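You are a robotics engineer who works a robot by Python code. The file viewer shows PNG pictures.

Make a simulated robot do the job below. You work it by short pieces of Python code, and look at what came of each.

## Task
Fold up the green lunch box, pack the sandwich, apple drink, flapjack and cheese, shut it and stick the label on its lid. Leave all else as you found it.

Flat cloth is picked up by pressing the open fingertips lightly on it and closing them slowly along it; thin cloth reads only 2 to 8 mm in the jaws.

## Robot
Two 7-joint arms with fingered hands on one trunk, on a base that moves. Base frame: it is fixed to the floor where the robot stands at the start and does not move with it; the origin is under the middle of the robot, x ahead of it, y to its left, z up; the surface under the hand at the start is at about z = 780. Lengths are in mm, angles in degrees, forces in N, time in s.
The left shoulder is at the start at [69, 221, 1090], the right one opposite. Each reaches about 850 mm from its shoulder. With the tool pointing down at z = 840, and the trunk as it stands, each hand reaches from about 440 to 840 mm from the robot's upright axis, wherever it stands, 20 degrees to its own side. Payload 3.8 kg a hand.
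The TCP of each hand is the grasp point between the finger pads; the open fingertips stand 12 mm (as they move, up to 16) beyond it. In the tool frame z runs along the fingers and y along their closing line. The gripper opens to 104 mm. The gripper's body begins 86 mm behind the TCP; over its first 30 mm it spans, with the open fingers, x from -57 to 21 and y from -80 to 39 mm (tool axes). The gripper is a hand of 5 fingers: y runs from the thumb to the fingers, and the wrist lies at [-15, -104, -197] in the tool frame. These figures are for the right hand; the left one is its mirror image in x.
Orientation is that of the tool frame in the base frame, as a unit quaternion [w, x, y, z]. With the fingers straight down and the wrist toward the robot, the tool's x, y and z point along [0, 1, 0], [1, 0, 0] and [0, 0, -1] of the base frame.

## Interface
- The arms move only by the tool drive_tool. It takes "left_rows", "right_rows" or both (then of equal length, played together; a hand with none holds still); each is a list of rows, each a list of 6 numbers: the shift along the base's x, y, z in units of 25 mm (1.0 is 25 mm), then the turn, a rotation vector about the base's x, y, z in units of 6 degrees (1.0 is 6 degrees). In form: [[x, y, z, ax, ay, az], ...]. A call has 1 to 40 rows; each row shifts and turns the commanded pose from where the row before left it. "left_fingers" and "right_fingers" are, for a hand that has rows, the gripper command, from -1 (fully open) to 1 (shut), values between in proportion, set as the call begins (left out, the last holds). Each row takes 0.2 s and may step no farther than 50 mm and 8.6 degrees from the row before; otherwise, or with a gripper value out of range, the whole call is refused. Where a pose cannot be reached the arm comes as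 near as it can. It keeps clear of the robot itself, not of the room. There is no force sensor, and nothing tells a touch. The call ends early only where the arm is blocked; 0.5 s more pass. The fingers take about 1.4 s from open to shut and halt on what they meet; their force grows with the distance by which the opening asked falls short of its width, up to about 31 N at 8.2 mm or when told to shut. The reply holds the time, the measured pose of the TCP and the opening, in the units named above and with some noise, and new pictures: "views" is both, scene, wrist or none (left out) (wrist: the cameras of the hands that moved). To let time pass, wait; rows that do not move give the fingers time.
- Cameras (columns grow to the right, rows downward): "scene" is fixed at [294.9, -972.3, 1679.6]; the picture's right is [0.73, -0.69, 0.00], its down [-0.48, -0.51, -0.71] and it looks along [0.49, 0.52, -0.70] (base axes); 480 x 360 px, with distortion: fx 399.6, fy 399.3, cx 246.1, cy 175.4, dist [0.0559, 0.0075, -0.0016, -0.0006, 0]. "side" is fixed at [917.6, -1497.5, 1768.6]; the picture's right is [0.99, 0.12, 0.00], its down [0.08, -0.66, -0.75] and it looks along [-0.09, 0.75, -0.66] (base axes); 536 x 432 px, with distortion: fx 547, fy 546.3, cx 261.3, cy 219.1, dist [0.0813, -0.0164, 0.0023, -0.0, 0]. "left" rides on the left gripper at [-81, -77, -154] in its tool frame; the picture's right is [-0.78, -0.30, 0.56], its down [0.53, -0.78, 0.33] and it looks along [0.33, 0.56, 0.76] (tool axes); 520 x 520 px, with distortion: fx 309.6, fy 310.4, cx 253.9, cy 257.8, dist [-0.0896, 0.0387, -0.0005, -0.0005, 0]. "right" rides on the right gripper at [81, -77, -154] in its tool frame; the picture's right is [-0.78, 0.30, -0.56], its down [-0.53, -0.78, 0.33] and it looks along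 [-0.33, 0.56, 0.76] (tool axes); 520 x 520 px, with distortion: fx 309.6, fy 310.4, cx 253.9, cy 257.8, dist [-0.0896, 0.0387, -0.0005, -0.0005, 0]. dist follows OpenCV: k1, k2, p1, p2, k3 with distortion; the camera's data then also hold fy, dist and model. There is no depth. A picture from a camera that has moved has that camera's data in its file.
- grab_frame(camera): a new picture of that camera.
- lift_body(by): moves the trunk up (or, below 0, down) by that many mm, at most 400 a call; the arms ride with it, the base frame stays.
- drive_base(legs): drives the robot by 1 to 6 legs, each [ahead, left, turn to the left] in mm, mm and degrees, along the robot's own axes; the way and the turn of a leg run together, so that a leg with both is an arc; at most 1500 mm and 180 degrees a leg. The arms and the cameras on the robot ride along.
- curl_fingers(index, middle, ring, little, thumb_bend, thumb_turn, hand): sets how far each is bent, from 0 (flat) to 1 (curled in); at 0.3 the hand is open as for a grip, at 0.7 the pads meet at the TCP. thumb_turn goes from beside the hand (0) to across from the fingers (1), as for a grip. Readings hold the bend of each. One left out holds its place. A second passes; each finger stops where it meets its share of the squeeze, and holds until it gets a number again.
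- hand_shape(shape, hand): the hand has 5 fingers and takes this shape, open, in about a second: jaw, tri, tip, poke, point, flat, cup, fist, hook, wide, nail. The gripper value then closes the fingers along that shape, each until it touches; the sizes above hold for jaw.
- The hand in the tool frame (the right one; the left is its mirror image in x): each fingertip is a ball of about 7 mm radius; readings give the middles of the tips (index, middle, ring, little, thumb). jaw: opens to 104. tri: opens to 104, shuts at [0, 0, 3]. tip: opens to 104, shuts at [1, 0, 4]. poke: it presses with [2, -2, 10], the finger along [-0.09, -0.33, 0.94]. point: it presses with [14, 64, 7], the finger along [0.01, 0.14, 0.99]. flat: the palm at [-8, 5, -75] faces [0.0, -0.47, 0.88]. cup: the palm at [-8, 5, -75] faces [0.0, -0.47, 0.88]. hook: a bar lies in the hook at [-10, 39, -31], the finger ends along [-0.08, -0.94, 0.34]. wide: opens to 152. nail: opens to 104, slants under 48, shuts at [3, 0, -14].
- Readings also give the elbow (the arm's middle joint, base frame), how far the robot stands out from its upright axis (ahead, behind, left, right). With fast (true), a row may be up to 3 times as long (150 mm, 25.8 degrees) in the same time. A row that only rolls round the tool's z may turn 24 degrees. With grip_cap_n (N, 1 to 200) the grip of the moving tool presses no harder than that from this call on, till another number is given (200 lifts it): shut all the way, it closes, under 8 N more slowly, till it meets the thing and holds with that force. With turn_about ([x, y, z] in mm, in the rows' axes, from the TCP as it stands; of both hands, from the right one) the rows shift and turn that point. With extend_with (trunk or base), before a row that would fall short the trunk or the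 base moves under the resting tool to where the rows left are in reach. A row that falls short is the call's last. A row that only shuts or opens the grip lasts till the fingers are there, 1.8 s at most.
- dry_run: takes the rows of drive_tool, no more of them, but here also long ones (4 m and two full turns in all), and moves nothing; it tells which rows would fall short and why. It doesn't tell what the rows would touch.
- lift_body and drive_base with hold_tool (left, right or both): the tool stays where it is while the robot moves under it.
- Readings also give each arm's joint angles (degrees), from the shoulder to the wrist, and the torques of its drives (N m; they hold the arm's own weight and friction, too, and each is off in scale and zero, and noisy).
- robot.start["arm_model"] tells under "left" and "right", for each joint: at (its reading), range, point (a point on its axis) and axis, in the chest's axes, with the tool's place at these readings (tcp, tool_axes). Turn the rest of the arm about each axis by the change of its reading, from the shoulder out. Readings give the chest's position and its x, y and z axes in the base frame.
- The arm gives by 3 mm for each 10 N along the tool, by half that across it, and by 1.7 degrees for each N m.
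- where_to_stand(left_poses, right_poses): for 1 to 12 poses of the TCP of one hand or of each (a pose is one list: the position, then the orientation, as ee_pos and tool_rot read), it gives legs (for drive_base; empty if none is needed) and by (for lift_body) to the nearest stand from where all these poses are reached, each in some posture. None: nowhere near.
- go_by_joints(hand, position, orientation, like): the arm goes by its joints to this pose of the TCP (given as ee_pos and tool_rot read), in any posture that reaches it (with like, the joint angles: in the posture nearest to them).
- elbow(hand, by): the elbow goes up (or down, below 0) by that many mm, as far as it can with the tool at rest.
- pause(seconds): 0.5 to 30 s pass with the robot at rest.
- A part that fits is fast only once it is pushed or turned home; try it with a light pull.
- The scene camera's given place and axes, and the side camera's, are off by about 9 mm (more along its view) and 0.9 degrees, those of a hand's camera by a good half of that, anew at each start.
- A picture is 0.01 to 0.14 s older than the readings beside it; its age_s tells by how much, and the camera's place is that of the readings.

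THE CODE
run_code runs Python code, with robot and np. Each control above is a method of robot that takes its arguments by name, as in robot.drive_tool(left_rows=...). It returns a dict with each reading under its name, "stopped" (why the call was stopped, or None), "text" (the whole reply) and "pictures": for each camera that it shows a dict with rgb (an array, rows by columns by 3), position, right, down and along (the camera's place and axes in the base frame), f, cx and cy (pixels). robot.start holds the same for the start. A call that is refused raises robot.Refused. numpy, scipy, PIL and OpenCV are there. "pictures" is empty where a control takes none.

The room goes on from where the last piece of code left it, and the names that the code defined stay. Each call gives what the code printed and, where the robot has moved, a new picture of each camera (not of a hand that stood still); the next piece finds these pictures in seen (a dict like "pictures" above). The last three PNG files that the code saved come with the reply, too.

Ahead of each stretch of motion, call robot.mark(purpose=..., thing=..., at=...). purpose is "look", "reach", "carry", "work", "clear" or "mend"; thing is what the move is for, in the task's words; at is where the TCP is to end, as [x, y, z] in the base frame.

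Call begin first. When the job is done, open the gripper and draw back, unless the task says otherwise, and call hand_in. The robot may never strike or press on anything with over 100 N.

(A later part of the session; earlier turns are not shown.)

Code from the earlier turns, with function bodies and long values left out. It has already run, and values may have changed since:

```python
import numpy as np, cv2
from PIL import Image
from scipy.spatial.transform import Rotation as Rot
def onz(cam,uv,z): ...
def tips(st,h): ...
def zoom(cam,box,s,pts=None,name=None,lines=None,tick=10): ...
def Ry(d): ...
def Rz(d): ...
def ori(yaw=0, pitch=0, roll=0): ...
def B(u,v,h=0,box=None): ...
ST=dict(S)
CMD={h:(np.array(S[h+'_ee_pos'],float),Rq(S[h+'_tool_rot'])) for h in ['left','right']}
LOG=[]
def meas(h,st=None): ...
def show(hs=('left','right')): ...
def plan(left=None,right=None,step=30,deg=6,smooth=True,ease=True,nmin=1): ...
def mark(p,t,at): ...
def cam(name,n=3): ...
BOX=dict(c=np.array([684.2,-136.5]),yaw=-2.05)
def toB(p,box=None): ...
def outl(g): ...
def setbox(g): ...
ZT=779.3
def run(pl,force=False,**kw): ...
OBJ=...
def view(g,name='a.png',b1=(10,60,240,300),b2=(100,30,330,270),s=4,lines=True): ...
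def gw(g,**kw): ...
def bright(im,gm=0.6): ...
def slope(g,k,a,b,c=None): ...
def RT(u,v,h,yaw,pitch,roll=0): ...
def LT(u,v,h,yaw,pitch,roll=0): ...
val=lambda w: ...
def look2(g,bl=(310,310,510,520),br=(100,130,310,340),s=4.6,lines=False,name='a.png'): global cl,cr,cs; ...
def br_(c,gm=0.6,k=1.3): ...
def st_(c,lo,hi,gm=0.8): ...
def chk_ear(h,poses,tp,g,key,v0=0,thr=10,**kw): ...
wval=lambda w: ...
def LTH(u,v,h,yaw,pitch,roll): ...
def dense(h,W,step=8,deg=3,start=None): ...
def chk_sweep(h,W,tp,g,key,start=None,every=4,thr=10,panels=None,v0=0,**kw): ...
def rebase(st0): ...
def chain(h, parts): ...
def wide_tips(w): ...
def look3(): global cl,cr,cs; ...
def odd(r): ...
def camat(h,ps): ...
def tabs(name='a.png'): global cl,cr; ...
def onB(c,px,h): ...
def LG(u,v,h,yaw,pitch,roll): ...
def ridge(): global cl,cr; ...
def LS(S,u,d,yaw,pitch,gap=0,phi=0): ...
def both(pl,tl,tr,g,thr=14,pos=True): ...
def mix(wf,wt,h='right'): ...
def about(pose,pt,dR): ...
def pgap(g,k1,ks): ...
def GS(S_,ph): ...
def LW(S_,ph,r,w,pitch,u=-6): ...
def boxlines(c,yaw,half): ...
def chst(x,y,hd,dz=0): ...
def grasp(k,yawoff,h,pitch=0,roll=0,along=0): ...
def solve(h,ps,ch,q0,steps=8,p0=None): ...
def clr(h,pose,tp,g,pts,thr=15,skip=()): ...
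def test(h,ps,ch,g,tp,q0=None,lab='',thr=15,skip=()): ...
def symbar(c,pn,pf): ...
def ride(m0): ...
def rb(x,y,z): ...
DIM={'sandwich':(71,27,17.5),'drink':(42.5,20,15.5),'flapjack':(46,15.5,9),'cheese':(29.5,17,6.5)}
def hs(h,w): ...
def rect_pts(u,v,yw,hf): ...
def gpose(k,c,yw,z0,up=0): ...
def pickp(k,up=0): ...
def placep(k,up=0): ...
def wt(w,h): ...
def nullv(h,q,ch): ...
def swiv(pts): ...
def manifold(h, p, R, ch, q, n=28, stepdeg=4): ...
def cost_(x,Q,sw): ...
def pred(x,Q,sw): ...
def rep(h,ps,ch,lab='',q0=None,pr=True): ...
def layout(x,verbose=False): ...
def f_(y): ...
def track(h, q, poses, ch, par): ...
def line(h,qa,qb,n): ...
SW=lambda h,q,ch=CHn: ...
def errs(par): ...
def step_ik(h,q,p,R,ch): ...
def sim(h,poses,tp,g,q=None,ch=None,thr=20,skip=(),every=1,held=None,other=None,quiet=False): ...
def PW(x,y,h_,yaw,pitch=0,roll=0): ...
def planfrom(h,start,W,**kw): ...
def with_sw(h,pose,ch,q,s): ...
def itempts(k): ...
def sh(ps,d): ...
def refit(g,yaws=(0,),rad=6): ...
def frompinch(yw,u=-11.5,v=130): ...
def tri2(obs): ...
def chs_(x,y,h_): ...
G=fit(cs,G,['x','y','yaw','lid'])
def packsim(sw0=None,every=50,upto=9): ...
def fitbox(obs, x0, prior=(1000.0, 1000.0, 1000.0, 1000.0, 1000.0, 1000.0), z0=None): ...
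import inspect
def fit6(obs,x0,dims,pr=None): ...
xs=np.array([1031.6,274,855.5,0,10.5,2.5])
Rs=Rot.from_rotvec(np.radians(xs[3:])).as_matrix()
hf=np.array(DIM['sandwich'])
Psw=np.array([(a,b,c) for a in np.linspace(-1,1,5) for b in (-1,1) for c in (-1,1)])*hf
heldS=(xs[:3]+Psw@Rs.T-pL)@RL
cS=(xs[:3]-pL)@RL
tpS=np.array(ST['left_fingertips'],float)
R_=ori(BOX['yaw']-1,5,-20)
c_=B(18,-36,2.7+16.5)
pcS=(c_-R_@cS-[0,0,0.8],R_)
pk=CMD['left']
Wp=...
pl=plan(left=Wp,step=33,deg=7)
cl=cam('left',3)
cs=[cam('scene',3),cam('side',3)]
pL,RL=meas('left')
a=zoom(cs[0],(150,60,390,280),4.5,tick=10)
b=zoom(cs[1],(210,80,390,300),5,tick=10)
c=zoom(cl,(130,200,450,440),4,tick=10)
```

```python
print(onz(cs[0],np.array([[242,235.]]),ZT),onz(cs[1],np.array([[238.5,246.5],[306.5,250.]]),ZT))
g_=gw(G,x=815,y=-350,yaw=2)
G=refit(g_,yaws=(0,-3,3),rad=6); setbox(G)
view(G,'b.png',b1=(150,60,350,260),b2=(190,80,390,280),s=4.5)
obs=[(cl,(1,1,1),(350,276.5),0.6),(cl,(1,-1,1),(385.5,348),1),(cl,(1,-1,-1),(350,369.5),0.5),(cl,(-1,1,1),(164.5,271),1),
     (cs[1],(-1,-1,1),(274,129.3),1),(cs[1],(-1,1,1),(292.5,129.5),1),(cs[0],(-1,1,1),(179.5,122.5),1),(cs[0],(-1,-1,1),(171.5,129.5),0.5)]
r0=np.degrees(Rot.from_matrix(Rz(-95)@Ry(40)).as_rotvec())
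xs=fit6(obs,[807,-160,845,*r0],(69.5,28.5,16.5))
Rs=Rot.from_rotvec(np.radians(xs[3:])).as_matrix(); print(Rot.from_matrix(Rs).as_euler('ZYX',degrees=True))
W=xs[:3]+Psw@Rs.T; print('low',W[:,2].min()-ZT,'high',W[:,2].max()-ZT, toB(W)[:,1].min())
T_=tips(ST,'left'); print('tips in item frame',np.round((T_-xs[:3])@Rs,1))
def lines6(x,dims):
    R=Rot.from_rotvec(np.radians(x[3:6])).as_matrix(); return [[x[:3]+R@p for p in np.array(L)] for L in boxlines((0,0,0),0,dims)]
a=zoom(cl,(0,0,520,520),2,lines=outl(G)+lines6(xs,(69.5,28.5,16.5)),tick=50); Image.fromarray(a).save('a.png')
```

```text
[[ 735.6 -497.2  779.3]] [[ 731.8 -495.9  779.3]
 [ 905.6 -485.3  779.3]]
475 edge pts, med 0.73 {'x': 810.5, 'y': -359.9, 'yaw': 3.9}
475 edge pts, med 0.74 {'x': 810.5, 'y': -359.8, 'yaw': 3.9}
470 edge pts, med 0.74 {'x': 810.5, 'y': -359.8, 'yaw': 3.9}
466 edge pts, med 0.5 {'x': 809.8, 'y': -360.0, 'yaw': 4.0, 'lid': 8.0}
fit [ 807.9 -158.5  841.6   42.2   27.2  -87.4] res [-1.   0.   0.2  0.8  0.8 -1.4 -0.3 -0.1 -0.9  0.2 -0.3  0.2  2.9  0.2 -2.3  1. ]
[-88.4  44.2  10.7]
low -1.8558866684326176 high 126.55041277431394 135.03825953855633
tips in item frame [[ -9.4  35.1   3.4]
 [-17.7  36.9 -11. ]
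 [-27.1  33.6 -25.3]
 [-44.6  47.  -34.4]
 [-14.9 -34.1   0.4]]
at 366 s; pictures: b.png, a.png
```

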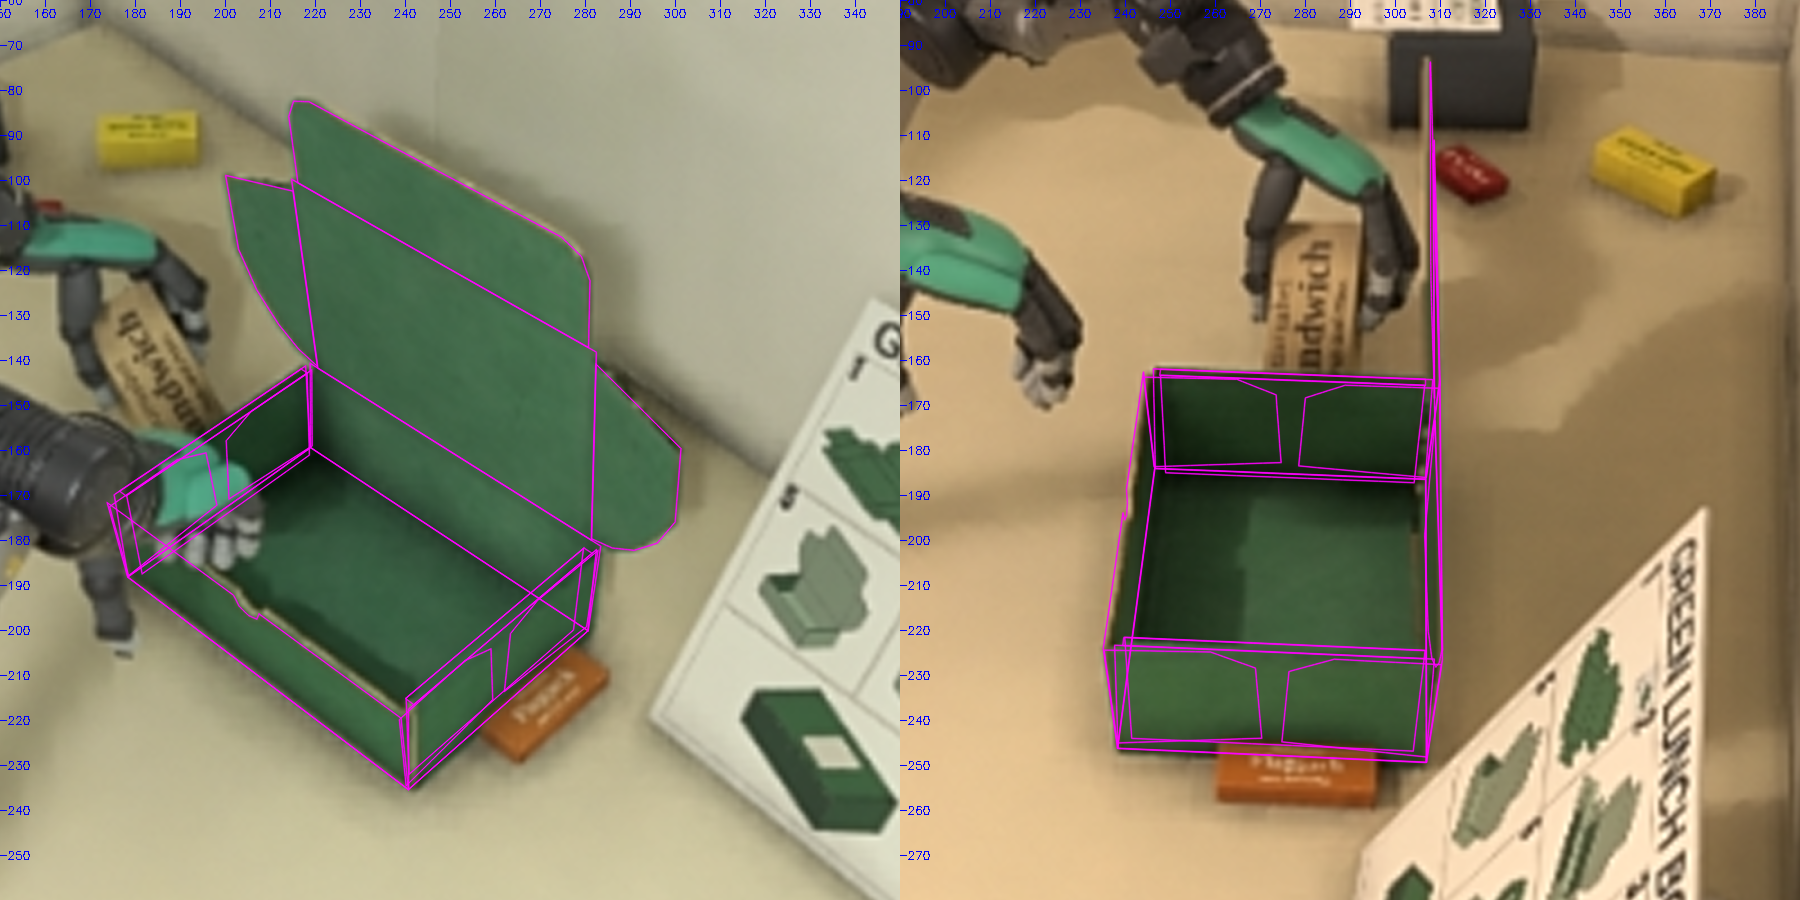

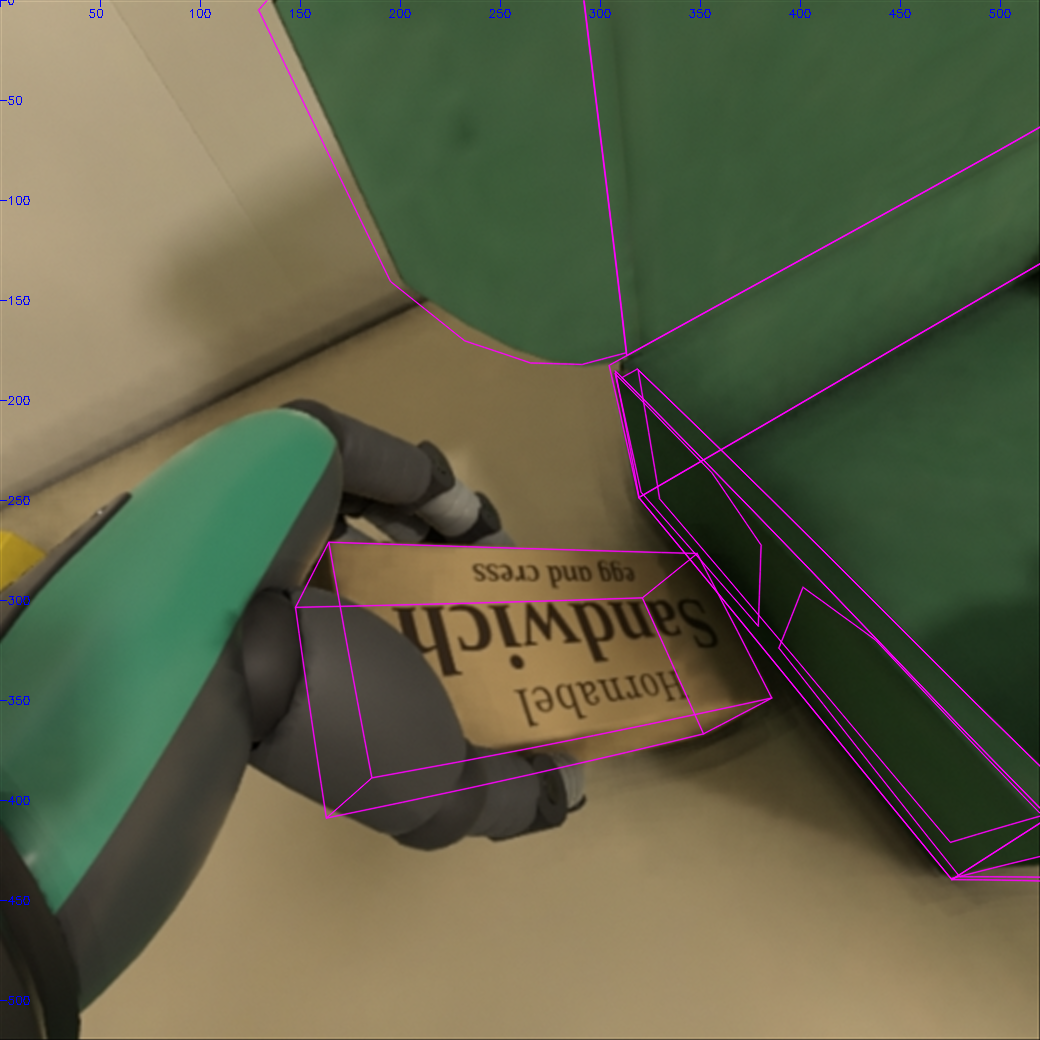

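```python
obsF=[(cs[0],(1,1,1),(277.5,203.5),1),(cs[0],(1,-1,1),(285.3,210),1),(cs[0],(-1,-1,1),(265,224.5),1),(cs[0],(-1,1,1),(257,218),1),(cs[0],(-1,-1,0),(265,229.3),1),
      (cs[1],(-1,1,1),(260.7,245),1),(cs[1],(1,1,1),(296,246.3),1),(cs[1],(1,-1,1),(296,253.5),1),(cs[1],(-1,-1,1),(260.2,252),1),(cs[1],(-1,-1,0),(260.5,257.8),1),(cs[1],(1,-1,0),(295.5,259.3),1)]
xf=fitbox(obsF,[832,-505,4,92,31,18],prior=(1e3,1e3,1e3,2,1,1))
OBJ['flapjack']=((xf[0],xf[1],ZT+9),xf[2],(46,16,9))
pL,RL=meas('left'); T_=tips(ST,'left'); piv=(T_[0]+T_[4])/2
W=xs[:3]+Psw@Rs.T; cn=xs[:3]+Rs@np.array([69.5,0,-16.5]); print('pivot',piv,'corner',cn)
d=piv-cn; r_=np.linalg.norm(d); hd=d[:2]/np.linalg.norm(d[:2]); a0=np.degrees(np.arcsin(d[2]/r_)); a1=np.degrees(np.arcsin(18.5/r_)); print(r_,hd,a0,a1)
Wp=[]
for f in (0.33,0.66,1):
    a_=np.radians(a0+(a1-a0)*f); p=np.r_[cn[:2]+hd*r_*np.cos(a_)+np.array([0,8*f]),cn[2]*(1-f)+ZT*f+r_*np.sin(a_)]
    Wp.append((CMD['left'][0]+p-piv,CMD['left'][1]))
print([np.round(w[0],1) for w in Wp]); print('tips h',(Wp[-1][0]+tpS@Wp[-1][1].T)[:,2]-ZT)
plA=plan(left=Wp,step=14,deg=7); print(len(plA['left']))
q=sim('left',plA['left'],tpS,G,thr=18,every=50,other=('right',meas('right'),np.array(ST['right_fingertips'])))
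# later: place in the box where it stands now
cS2=np.array([0,-6.7,4.0]); R_=ori(BOX['yaw'],5,-18); pc=(B(16,-34,2.7+16.5)-R_@cS2,R_); p0=Wp[-1]
W2=[sh(p0,[-2,4,60]),(p0[0]+[-4,-20,118],ori(0,5,-18)),sh(pc,[-18,60,118]),sh(pc,[-14,8,90]),sh(pc,[-6,0,45]),pc]
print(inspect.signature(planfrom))
```

```text
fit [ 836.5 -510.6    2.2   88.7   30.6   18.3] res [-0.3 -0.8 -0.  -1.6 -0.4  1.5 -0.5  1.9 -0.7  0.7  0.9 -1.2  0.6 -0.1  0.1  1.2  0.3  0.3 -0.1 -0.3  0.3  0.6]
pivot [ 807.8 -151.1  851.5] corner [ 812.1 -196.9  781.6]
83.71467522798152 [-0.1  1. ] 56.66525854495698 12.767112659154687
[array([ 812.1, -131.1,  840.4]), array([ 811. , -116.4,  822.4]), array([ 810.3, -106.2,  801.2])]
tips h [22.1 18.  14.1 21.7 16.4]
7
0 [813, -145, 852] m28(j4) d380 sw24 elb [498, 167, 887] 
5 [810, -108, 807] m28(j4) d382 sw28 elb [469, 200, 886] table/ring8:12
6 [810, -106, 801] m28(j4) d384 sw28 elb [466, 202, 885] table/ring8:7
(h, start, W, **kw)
at 366 s; pictures: none, as the robot has not moved
```

```python
mark('mend','sandwich',plA['left'][-1][0])
r=run(plA); show(['left'])
cl=cam('left',3); cs=[cam('scene',3),cam('side',3)]
c=zoom(cl,(130,180,470,440),4,tick=10); Image.fromarray(c).save('c.png')
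view(G,'b.png',b1=(130,80,270,220),b2=(230,100,350,220),s=6.4,lines=False) if False else None
a=zoom(cs[0],(130,90,240,200),8); b=zoom(cs[1],(230,95,340,205),8); Image.fromarray(np.hstack([a,b])).save('b.png')
```

```text
left tcp [ 813.3 -107.4  801.3] err [ 3.  -1.2  0.1] rot err [-0.2  0.1 -0. ] w 54.7 fingers bend [0.54, 0.53, 0.54, 0.46, 0.44, 0.99] 
   q [7.1, 24.2, -4.7, 114.6, 11.7, -66.1, 47.3] tq [7.91, 4.09, 3.65, 6.36, -0.3, 0.57, -0.13] elb [467.3, 199.5, 886.2]
at 368 s; pictures: scene, left, side, c.png, b.png
```

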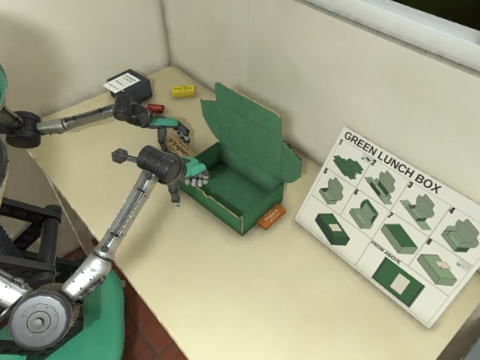

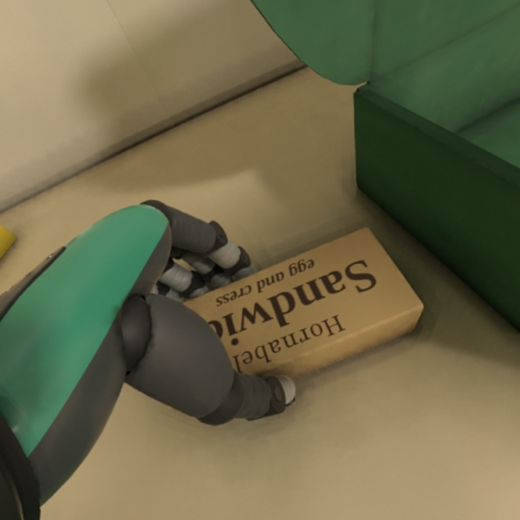

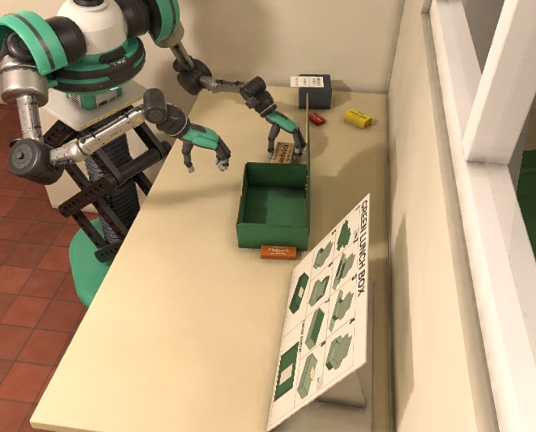

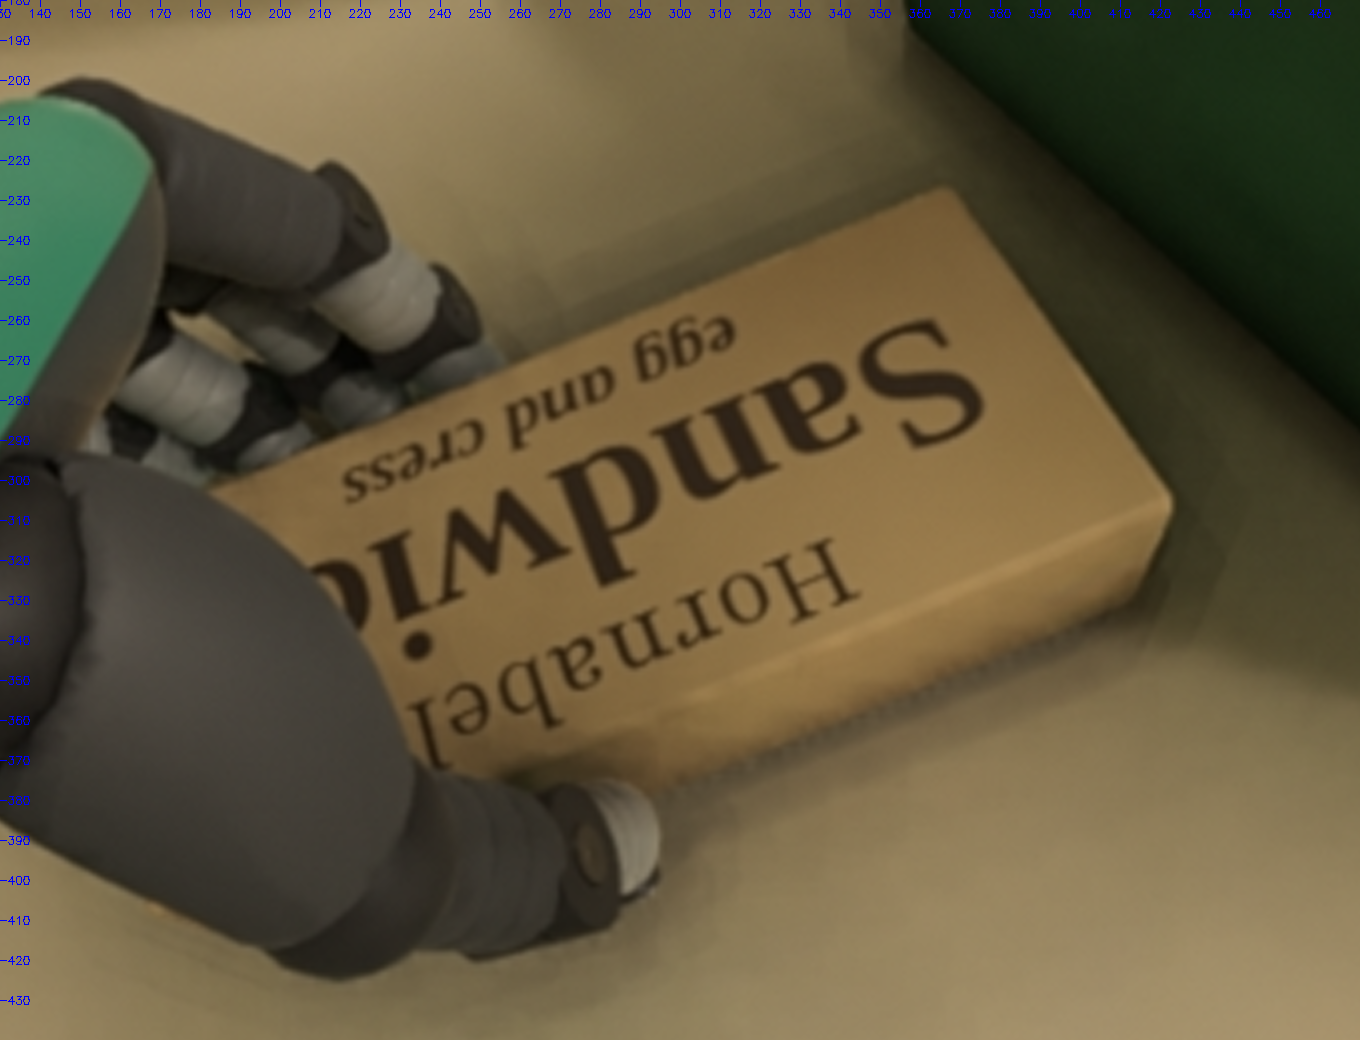

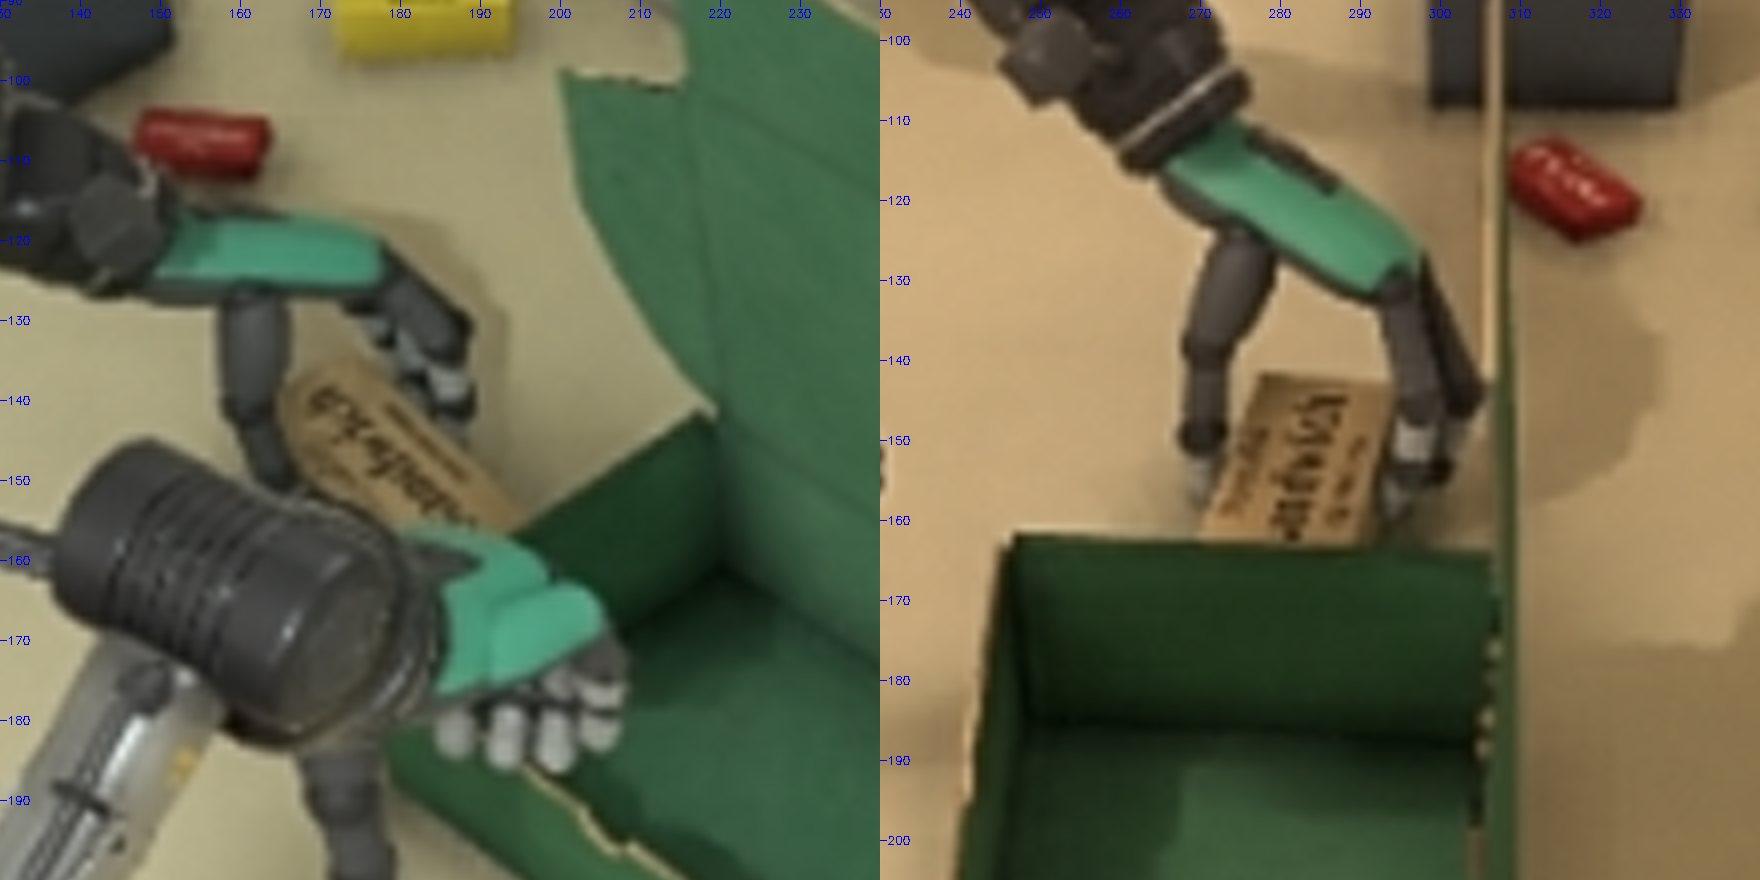

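```python
obs=[(cl,(1,1,1),(367,225.5),1),(cl,(1,-1,1),(424.5,304.5),1),(cl,(1,-1,0),(413,329.5),1),(cs[1],(-1,-1,1),(277.3,141.7),1),(cs[0],(-1,1,1),(173.5,134),0.7)]
x_=fitbox(obs,[806,-120,-95,139,57,33],prior=(1e3,1e3,1e3,1.5,0.7,0.7))
tx=onz(cl,np.array([[314,263],[216,300.5],[365,225.5],[183,301.5]]),ZT+33); print(tx, (tx[0]+tx[1])/2, np.degrees(np.arctan2(*(tx[2]-tx[3])[1::-1])))
T_=tips(ST,'left'); print(np.round((T_-[x_[0],x_[1],ZT])@Rz(x_[2]),1)); print('text centre in item',((tx[0]+tx[1])/2-[x_[0],x_[1],ZT])@Rz(x_[2]))
a=zoom(cl,(130,180,470,440),4,lines=boxlines((x_[0],x_[1],ZT+16.5),x_[2],x_[3:]/2)); Image.fromarray(a).save('a.png')
print(wide_tips(76),wide_tips(57))
```

```text
fit [ 806.2 -120.7  -94.7  139.2   56.7   33. ] res [-0.5 -0.  -0.4 -0.1  1.   0.3  0.3 -0.1  0.9  0.1]
[[ 821.8 -153.6  812.3]
 [ 828.7  -93.3  812.3]
 [ 829.1 -191.7  812.3]
 [ 838.7  -74.1  812.3]] [ 825.2 -123.5  812.3] -94.66389279310411
[[ -6.8  34.1  22.3]
 [-22.8  36.7  18.1]
 [-40.3  35.3  13.5]
 [-58.2  47.1  21.6]
 [-11.5 -35.5  16. ]]
text centre in item [ 1.2 19.2 33. ]
[[ -5.8  44.3   6.5]
 [ 10.6  44.9   7.2]
 [ 27.2  45.5   4. ]
 [ 42.7  44.3 -13.9]
 [ -0.3 -45.3   5.1]] [[ -5.8  35.    7.5]
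 [ 10.7  35.4   8. ]
 [ 27.2  36.1   4.6]
 [ 42.5  35.8 -11.8]
 [ -0.2 -36.    6.2]]
at 368 s; pictures: a.png
```

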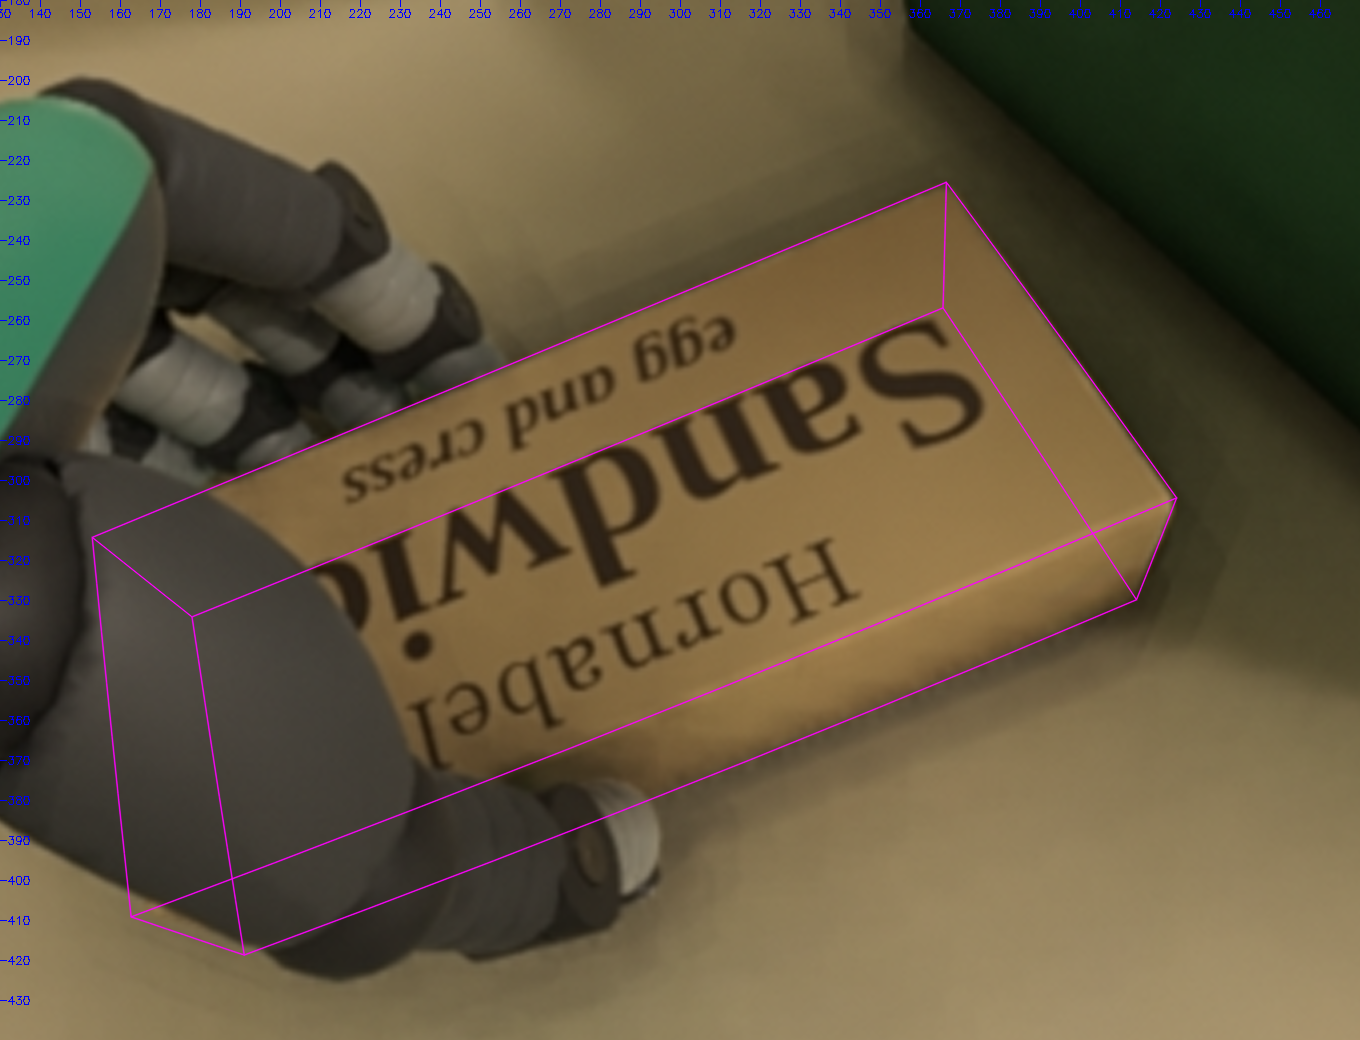

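```python
cSW=np.array([x_[0],x_[1],ZT]); ySW=x_[2]
R_=ori(ySW+90,3,-19); t57=wide_tips(57)
pg=cSW+Rz(ySW)@[1.0,-36,20]-R_@t57[4]
print(pg, np.round((pg+t57@R_.T-cSW)@Rz(ySW),1))
e=meas('left')[0]-CMD['left'][0]; print('err',e)
pgc=pg-np.array([e[0],0,0])*0.7
mark('mend','sandwich',pg)
pl={'left':[CMD['left']]+plan(left=[(pgc,R_)],step=8,deg=3)['left']}
r=run(pl,left_fingers=wval(78),grip_cap_n=18); show(['left'])
cl=cam('left',3)
T_=tips(ST,'left'); print(np.round((T_-cSW)@Rz(ySW),1))
a=zoom(cl,(130,180,470,440),4,lines=boxlines((x_[0],x_[1],ZT+16.5),x_[2],x_[3:]/2)); Image.fromarray(a).save('a.png')
```

```text
[ 805.9 -118.9  806.9] [[  5.5  34.9  24.1]
 [-10.   35.4  18.2]
 [-26.6  35.9  16.2]
 [-46.5  34.7  26.6]
 [  1.  -36.   20. ]]
err [ 3.  -1.2  0.1]
left tcp [ 805.6 -119.8  805.3] err [ 1.8 -0.9 -1.6] rot err [-0.2  0.1 -0.1] w 78.6 wide bend [0.4, 0.4, 0.4, 0.41, 0.39, 0.99] 
   q [10.0, 22.7, -6.8, 114.7, 10.1, -71.2, 48.5] tq [8.44, 3.19, 2.54, 6.26, -0.35, 0.77, -0.02] elb [477.2, 186.9, 885.0]
[[  4.7  45.5  26.7]
 [-10.2  45.6  20.5]
 [-27.5  44.9  17.9]
 [-46.6  44.9  27. ]
 [  1.4 -47.3  20.5]]
at 370 s; pictures: scene, left, side, a.png
```

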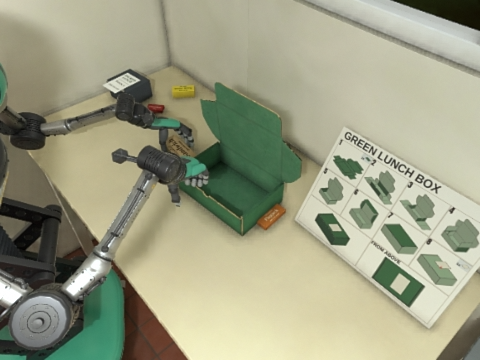

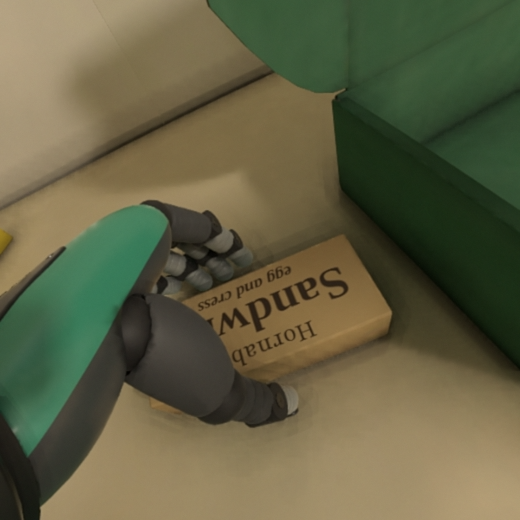

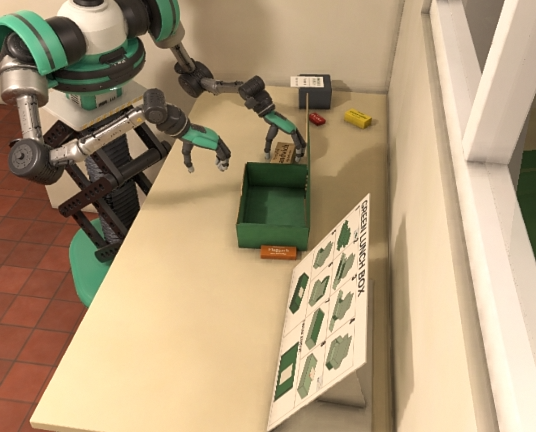

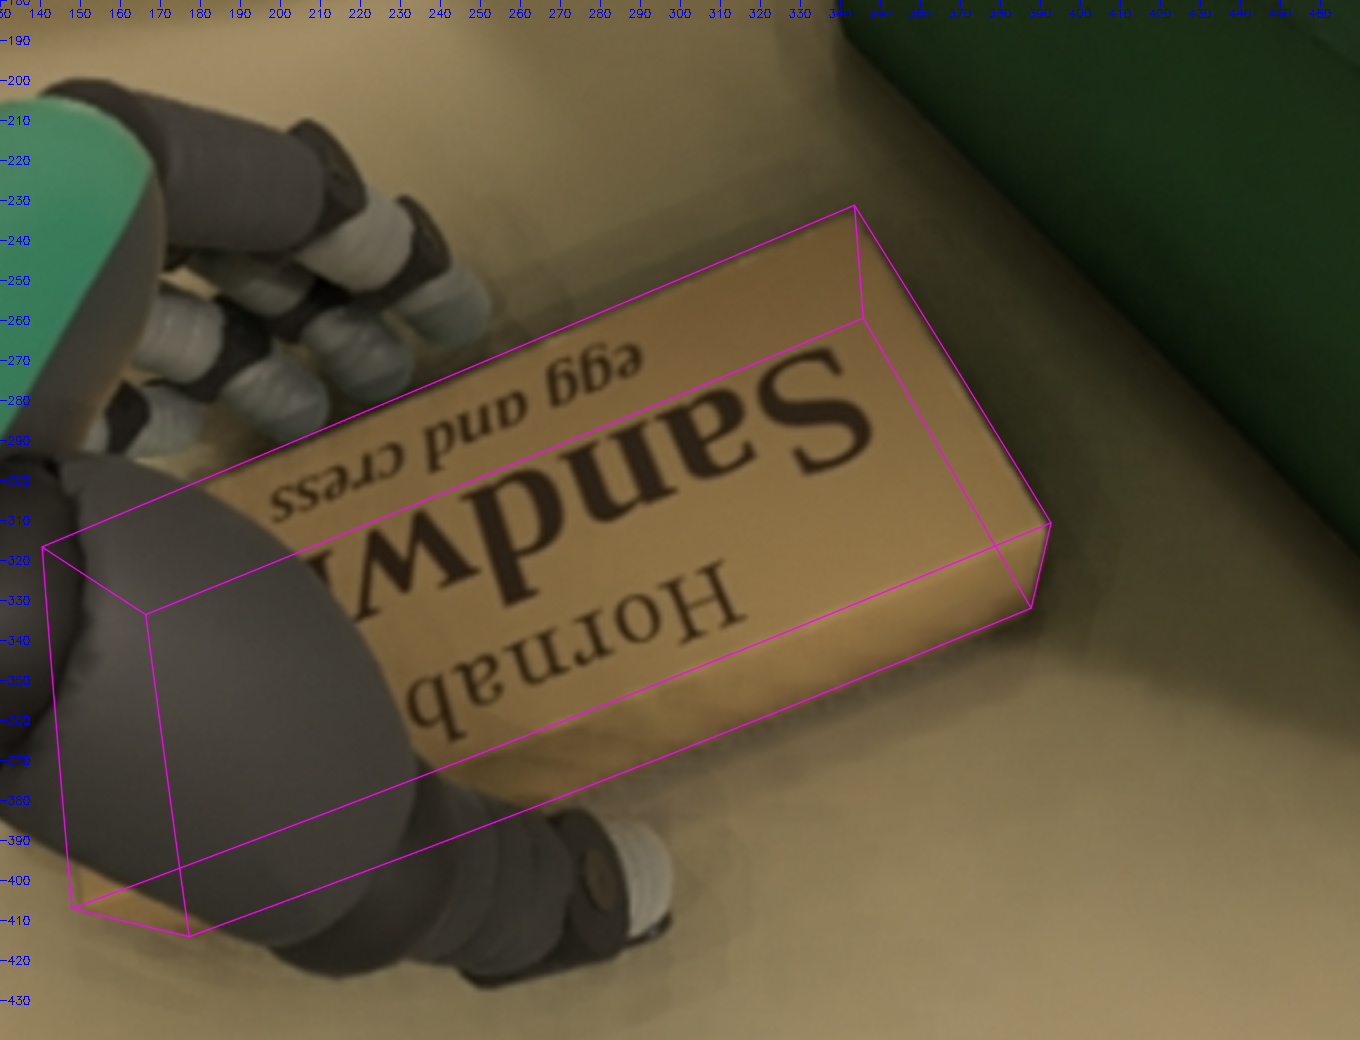

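```python
mark('reach','sandwich',pg)
r=run({'left':[CMD['left']]},left_fingers=wval(48),grip_cap_n=20); show(['left'])
cl=cam('left',3); c_grip=cl
T_=tips(ST,'left'); print(np.round((T_-cSW)@Rz(ySW),1)); print(ST['left_fingertips'])
a=zoom(cl,(130,180,470,440),4,lines=boxlines((x_[0],x_[1],ZT+16.5),x_[2],x_[3:]/2)); Image.fromarray(a).save('a.png')
print(r['text'])
```

```text
left tcp [ 805.9 -118.6  805.2] err [ 2.1  0.3 -1.7] rot err [-0.2  0.1 -0.1] w 49.9 wide bend [0.52, 0.52, 0.52, 0.54, 0.5, 0.99] 
   q [9.9, 22.8, -6.8, 114.7, 10.0, -71.1, 48.5] tq [9.41, 3.02, 3.44, 6.57, -0.26, 0.87, -0.01] elb [477.2, 186.9, 885.0]
[[  4.9  30.9  25.2]
 [-11.9  30.7  20. ]
 [-29.6  30.9  17.9]
 [-47.6  30.   25.6]
 [  0.1 -35.1  22.2]]
[[-6.3, 31.2, 4.5], [11.2, 31.0, 3.9], [28.7, 31.4, 0.1], [43.1, 31.1, -13.1], [-0.9, -34.8, 2.5]]
clock: 370.8
left_ee_pos: [805.9, -118.6, 805.2]
left_tool_rot: [0.131, 0.723, 0.67, -0.106]
left_width: 49.9
left_shape: wide
left_bend: [0.52, 0.52, 0.52, 0.54, 0.5, 0.99]
left_fingertips: [[-6.3, 31.2, 4.5], [11.2, 31.0, 3.9], [28.7, 31.4, 0.1], [43.1, 31.1, -13.1], [-0.9, -34.8, 2.5]]
left_joint angles: [9.9, 22.8, -6.8, 114.7, 10.0, -71.1, 48.5]
left_joint torques: [9.41, 3.02, 3.44, 6.57, -0.26, 0.87, -0.01]
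left_elbow: [477.2, 186.9, 885.0]
right_ee_pos: [633.2, -395.5, 955.4]
right_tool_rot: [0.001, 0.511, 0.86, 0.001]
right_width: 55.6
right_shape: jaw
right_bend: [0.49, 0.48, 0.49, 0.48, 0.49, 1.0]
right_fingertips: [[6.0, 35.5, 5.2], [-11.1, 35.0, 4.4], [-27.7, 35.2, -0.1], [-43.1, 38.4, -11.5], [-0.7, -36.0, 3.2]]
right_joint angles: [55.6, 35.0, -35.9, 103.6, 68.1, -83.5, -13.3]
right_joint torques: [15.06, 1.21, 7.16, 3.47, 0.16, 0.8, 0.03]
right_elbow: [254.0, -504.9, 1000.5]
left joints allow a turn about the tool's z of: [220.0, -100.0]
trunk travel left (down, up): [-230.0, 226.0]
robot x, y, heading: [229.2, -55.2, -30.5]
stands out: [590.0, 366.0, 398.0, 453.0]
chest position: [238.5, -58.6, 1157.7]
chest axes: [[0.8547, -0.5013, -0.1347], [0.5059, 0.8626, -0.0001], [0.1162, -0.0681, 0.9909]]
at 371 s; pictures: scene, left, side, a.png
```

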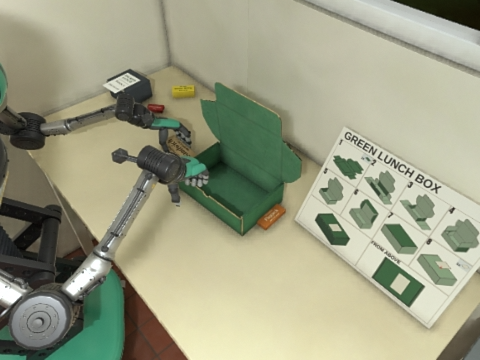

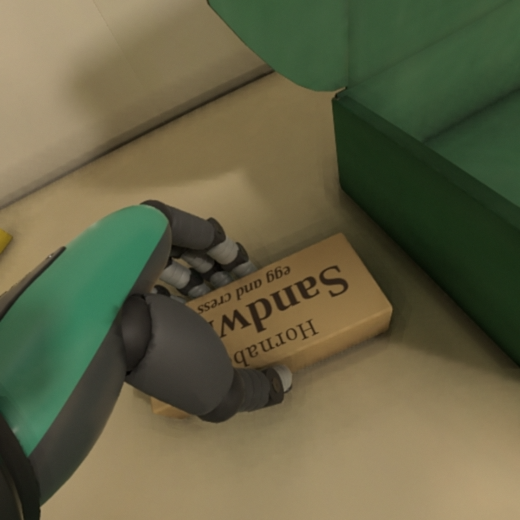

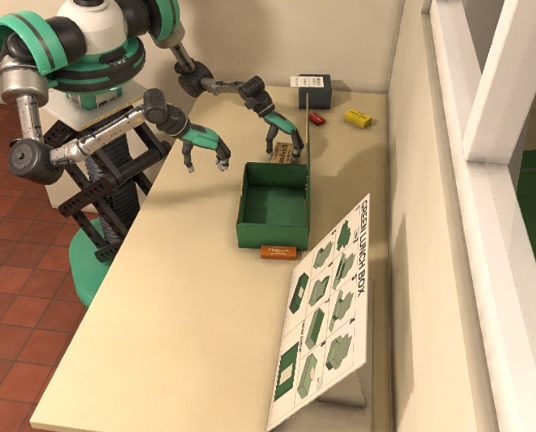

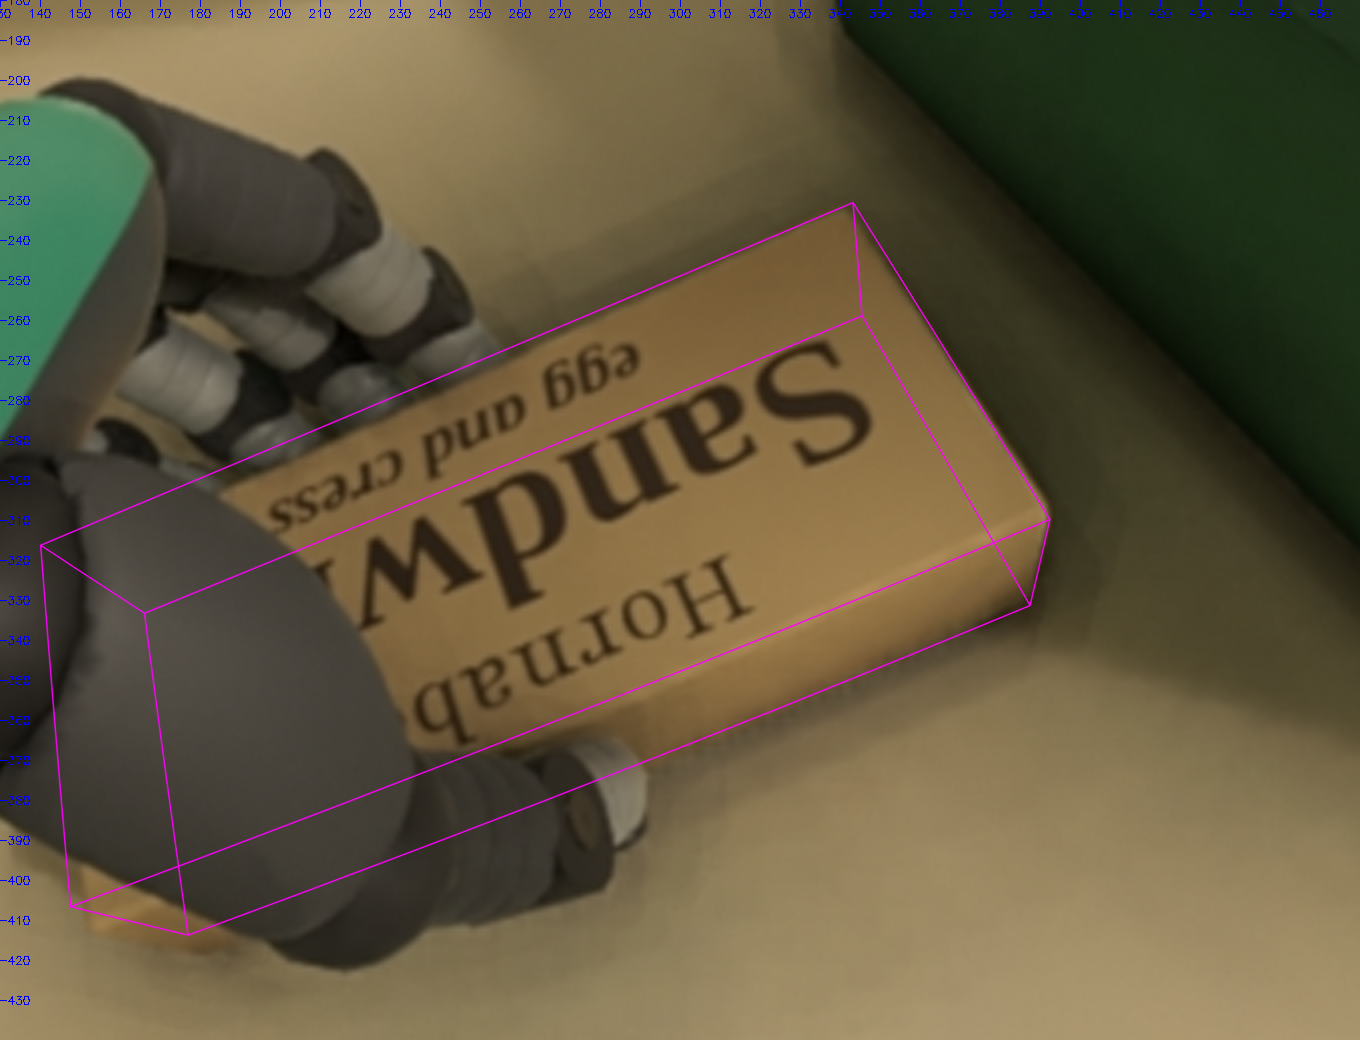

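```python
pL,RL=meas('left'); ySW2=-93.0
cW=cSW+Rz(ySW)@[0,-2.0,16.5]; cS=(cW-pL)@RL; heldS=(cW+Psw@Rz(ySW2).T-pL)@RL; tpS=np.array(ST['left_fingertips'],float)
RS_in=RL.T@Rz(ySW2); print(cS)
Rp=Rz(BOX['yaw']-90-ySW2)@CMD['left'][1]; pcS=(B(15,-33,2.7+16.5)-Rp@cS,Rp); print('place',pcS[0],toB(pcS[0]))
p0=CMD['left']
W1=[sh(p0,[-1,3,50]),(p0[0]+[-5,0,122],Rz(2)@p0[1])]
W2=[sh(pcS,[-34,150,122]),sh(pcS,[-22,55,116]),sh(pcS,[-14,8,88]),sh(pcS,[-7,0,48])]
W3=[sh(pcS,[-2,0,15]),pcS]
pl1=plan(left=W1,step=28,deg=6); pl2=planfrom('left',W1[-1],W2,step=32,deg=6); pl3=planfrom('left',W2[-1],W3,step=16,deg=6)
print(type(pl2))
allp=pl1['left']+(pl2['left'] if isinstance(pl2,dict) else pl2)+(pl3['left'] if isinstance(pl3,dict) else pl3)
q=sim('left',allp,tpS,G,thr=20,held=heldS,every=4,other=('right',meas('right'),np.array(ST['right_fingertips'])))
mark('carry','sandwich',pcS[0])
r=run(pl1); show(['left'])
cl=cam('left',3); cs=[cam('scene',3),cam('side',3)]
a=zoom(c_grip,(130,180,430,440),3.2); b=zoom(cl,(130,180,430,440),3.2); Image.fromarray(np.hstack([a,b])).save('a.png')
```

```text
[ 1.1 -2.   9.5]
place [ 828.5 -389.8  807.9] [ 16.6 -31.   28.6]
<class 'list'>
0 [804, -118, 819] m27(j4) d378 sw26 elb [477, 188, 884]  item-table:14
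4 [800, -118, 917] m19(j4) d344 sw25 elb [518, 167, 897]  
8 [795, -197, 930] m19(j6) d379 sw22 elb [544, 102, 906]  
12 [805, -323, 925] m24(j6) d475 sw19 elb [559, 7, 941]  
15 [819, -388, 873] m18(j2) d543 sw19 elb [555, -34, 964] lid/mid4:19  other wrist/idx2:19
16 [821, -390, 856] m18(j2) d549 sw19 elb [553, -34, 962] lid/mid4:18  other wrist/idx3:12
17 [822, -390, 850] m18(j2) d551 sw19 elb [553, -33, 961] lid/mid4:17  other wrist/idx3:10
18 [824, -390, 838] m18(j2) d555 sw19 elb [551, -33, 960] K/mid5:18 lid/mid4:17 item-IR:20 other wrist/idx3:8
19 [826, -390, 826] m18(j2) d559 sw19 elb [550, -32, 958] K/mid5:16 lid/mid4:16 item-IR:20 other wrist/idx4:6
20 [828, -390, 814] m18(j2) d563 sw20 elb [549, -32, 958] base/ring8:17 K/mid5:13 lid/mid3:17 table/ring8:19 item-IR:20 item-table:8 other wrist/idx4:6
21 [828, -390, 808] m18(j2) d566 sw20 elb [549, -32, 957] base/ring8:11 K/mid5:12 lid/mid3:18 table/ring8:13 item-IR:20 item-table:2 other wrist/idx5:7
left tcp [ 799.3 -118.9  930.1] err [ 0.5 -0.   1.2] rot err [-0.1  0.  -0.4] w 50.8 wide bend [0.52, 0.52, 0.52, 0.54, 0.5, 1.0] 
   q [22.6, 24.1, -5.4, 124.7, 14.2, -93.3, 50.1] tq [11.64, 2.87, 3.37, 5.77, -0.4, 1.09, 0.03] elb [527.8, 162.3, 898.0]
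at 373 s; pictures: scene, left, side, a.png
```

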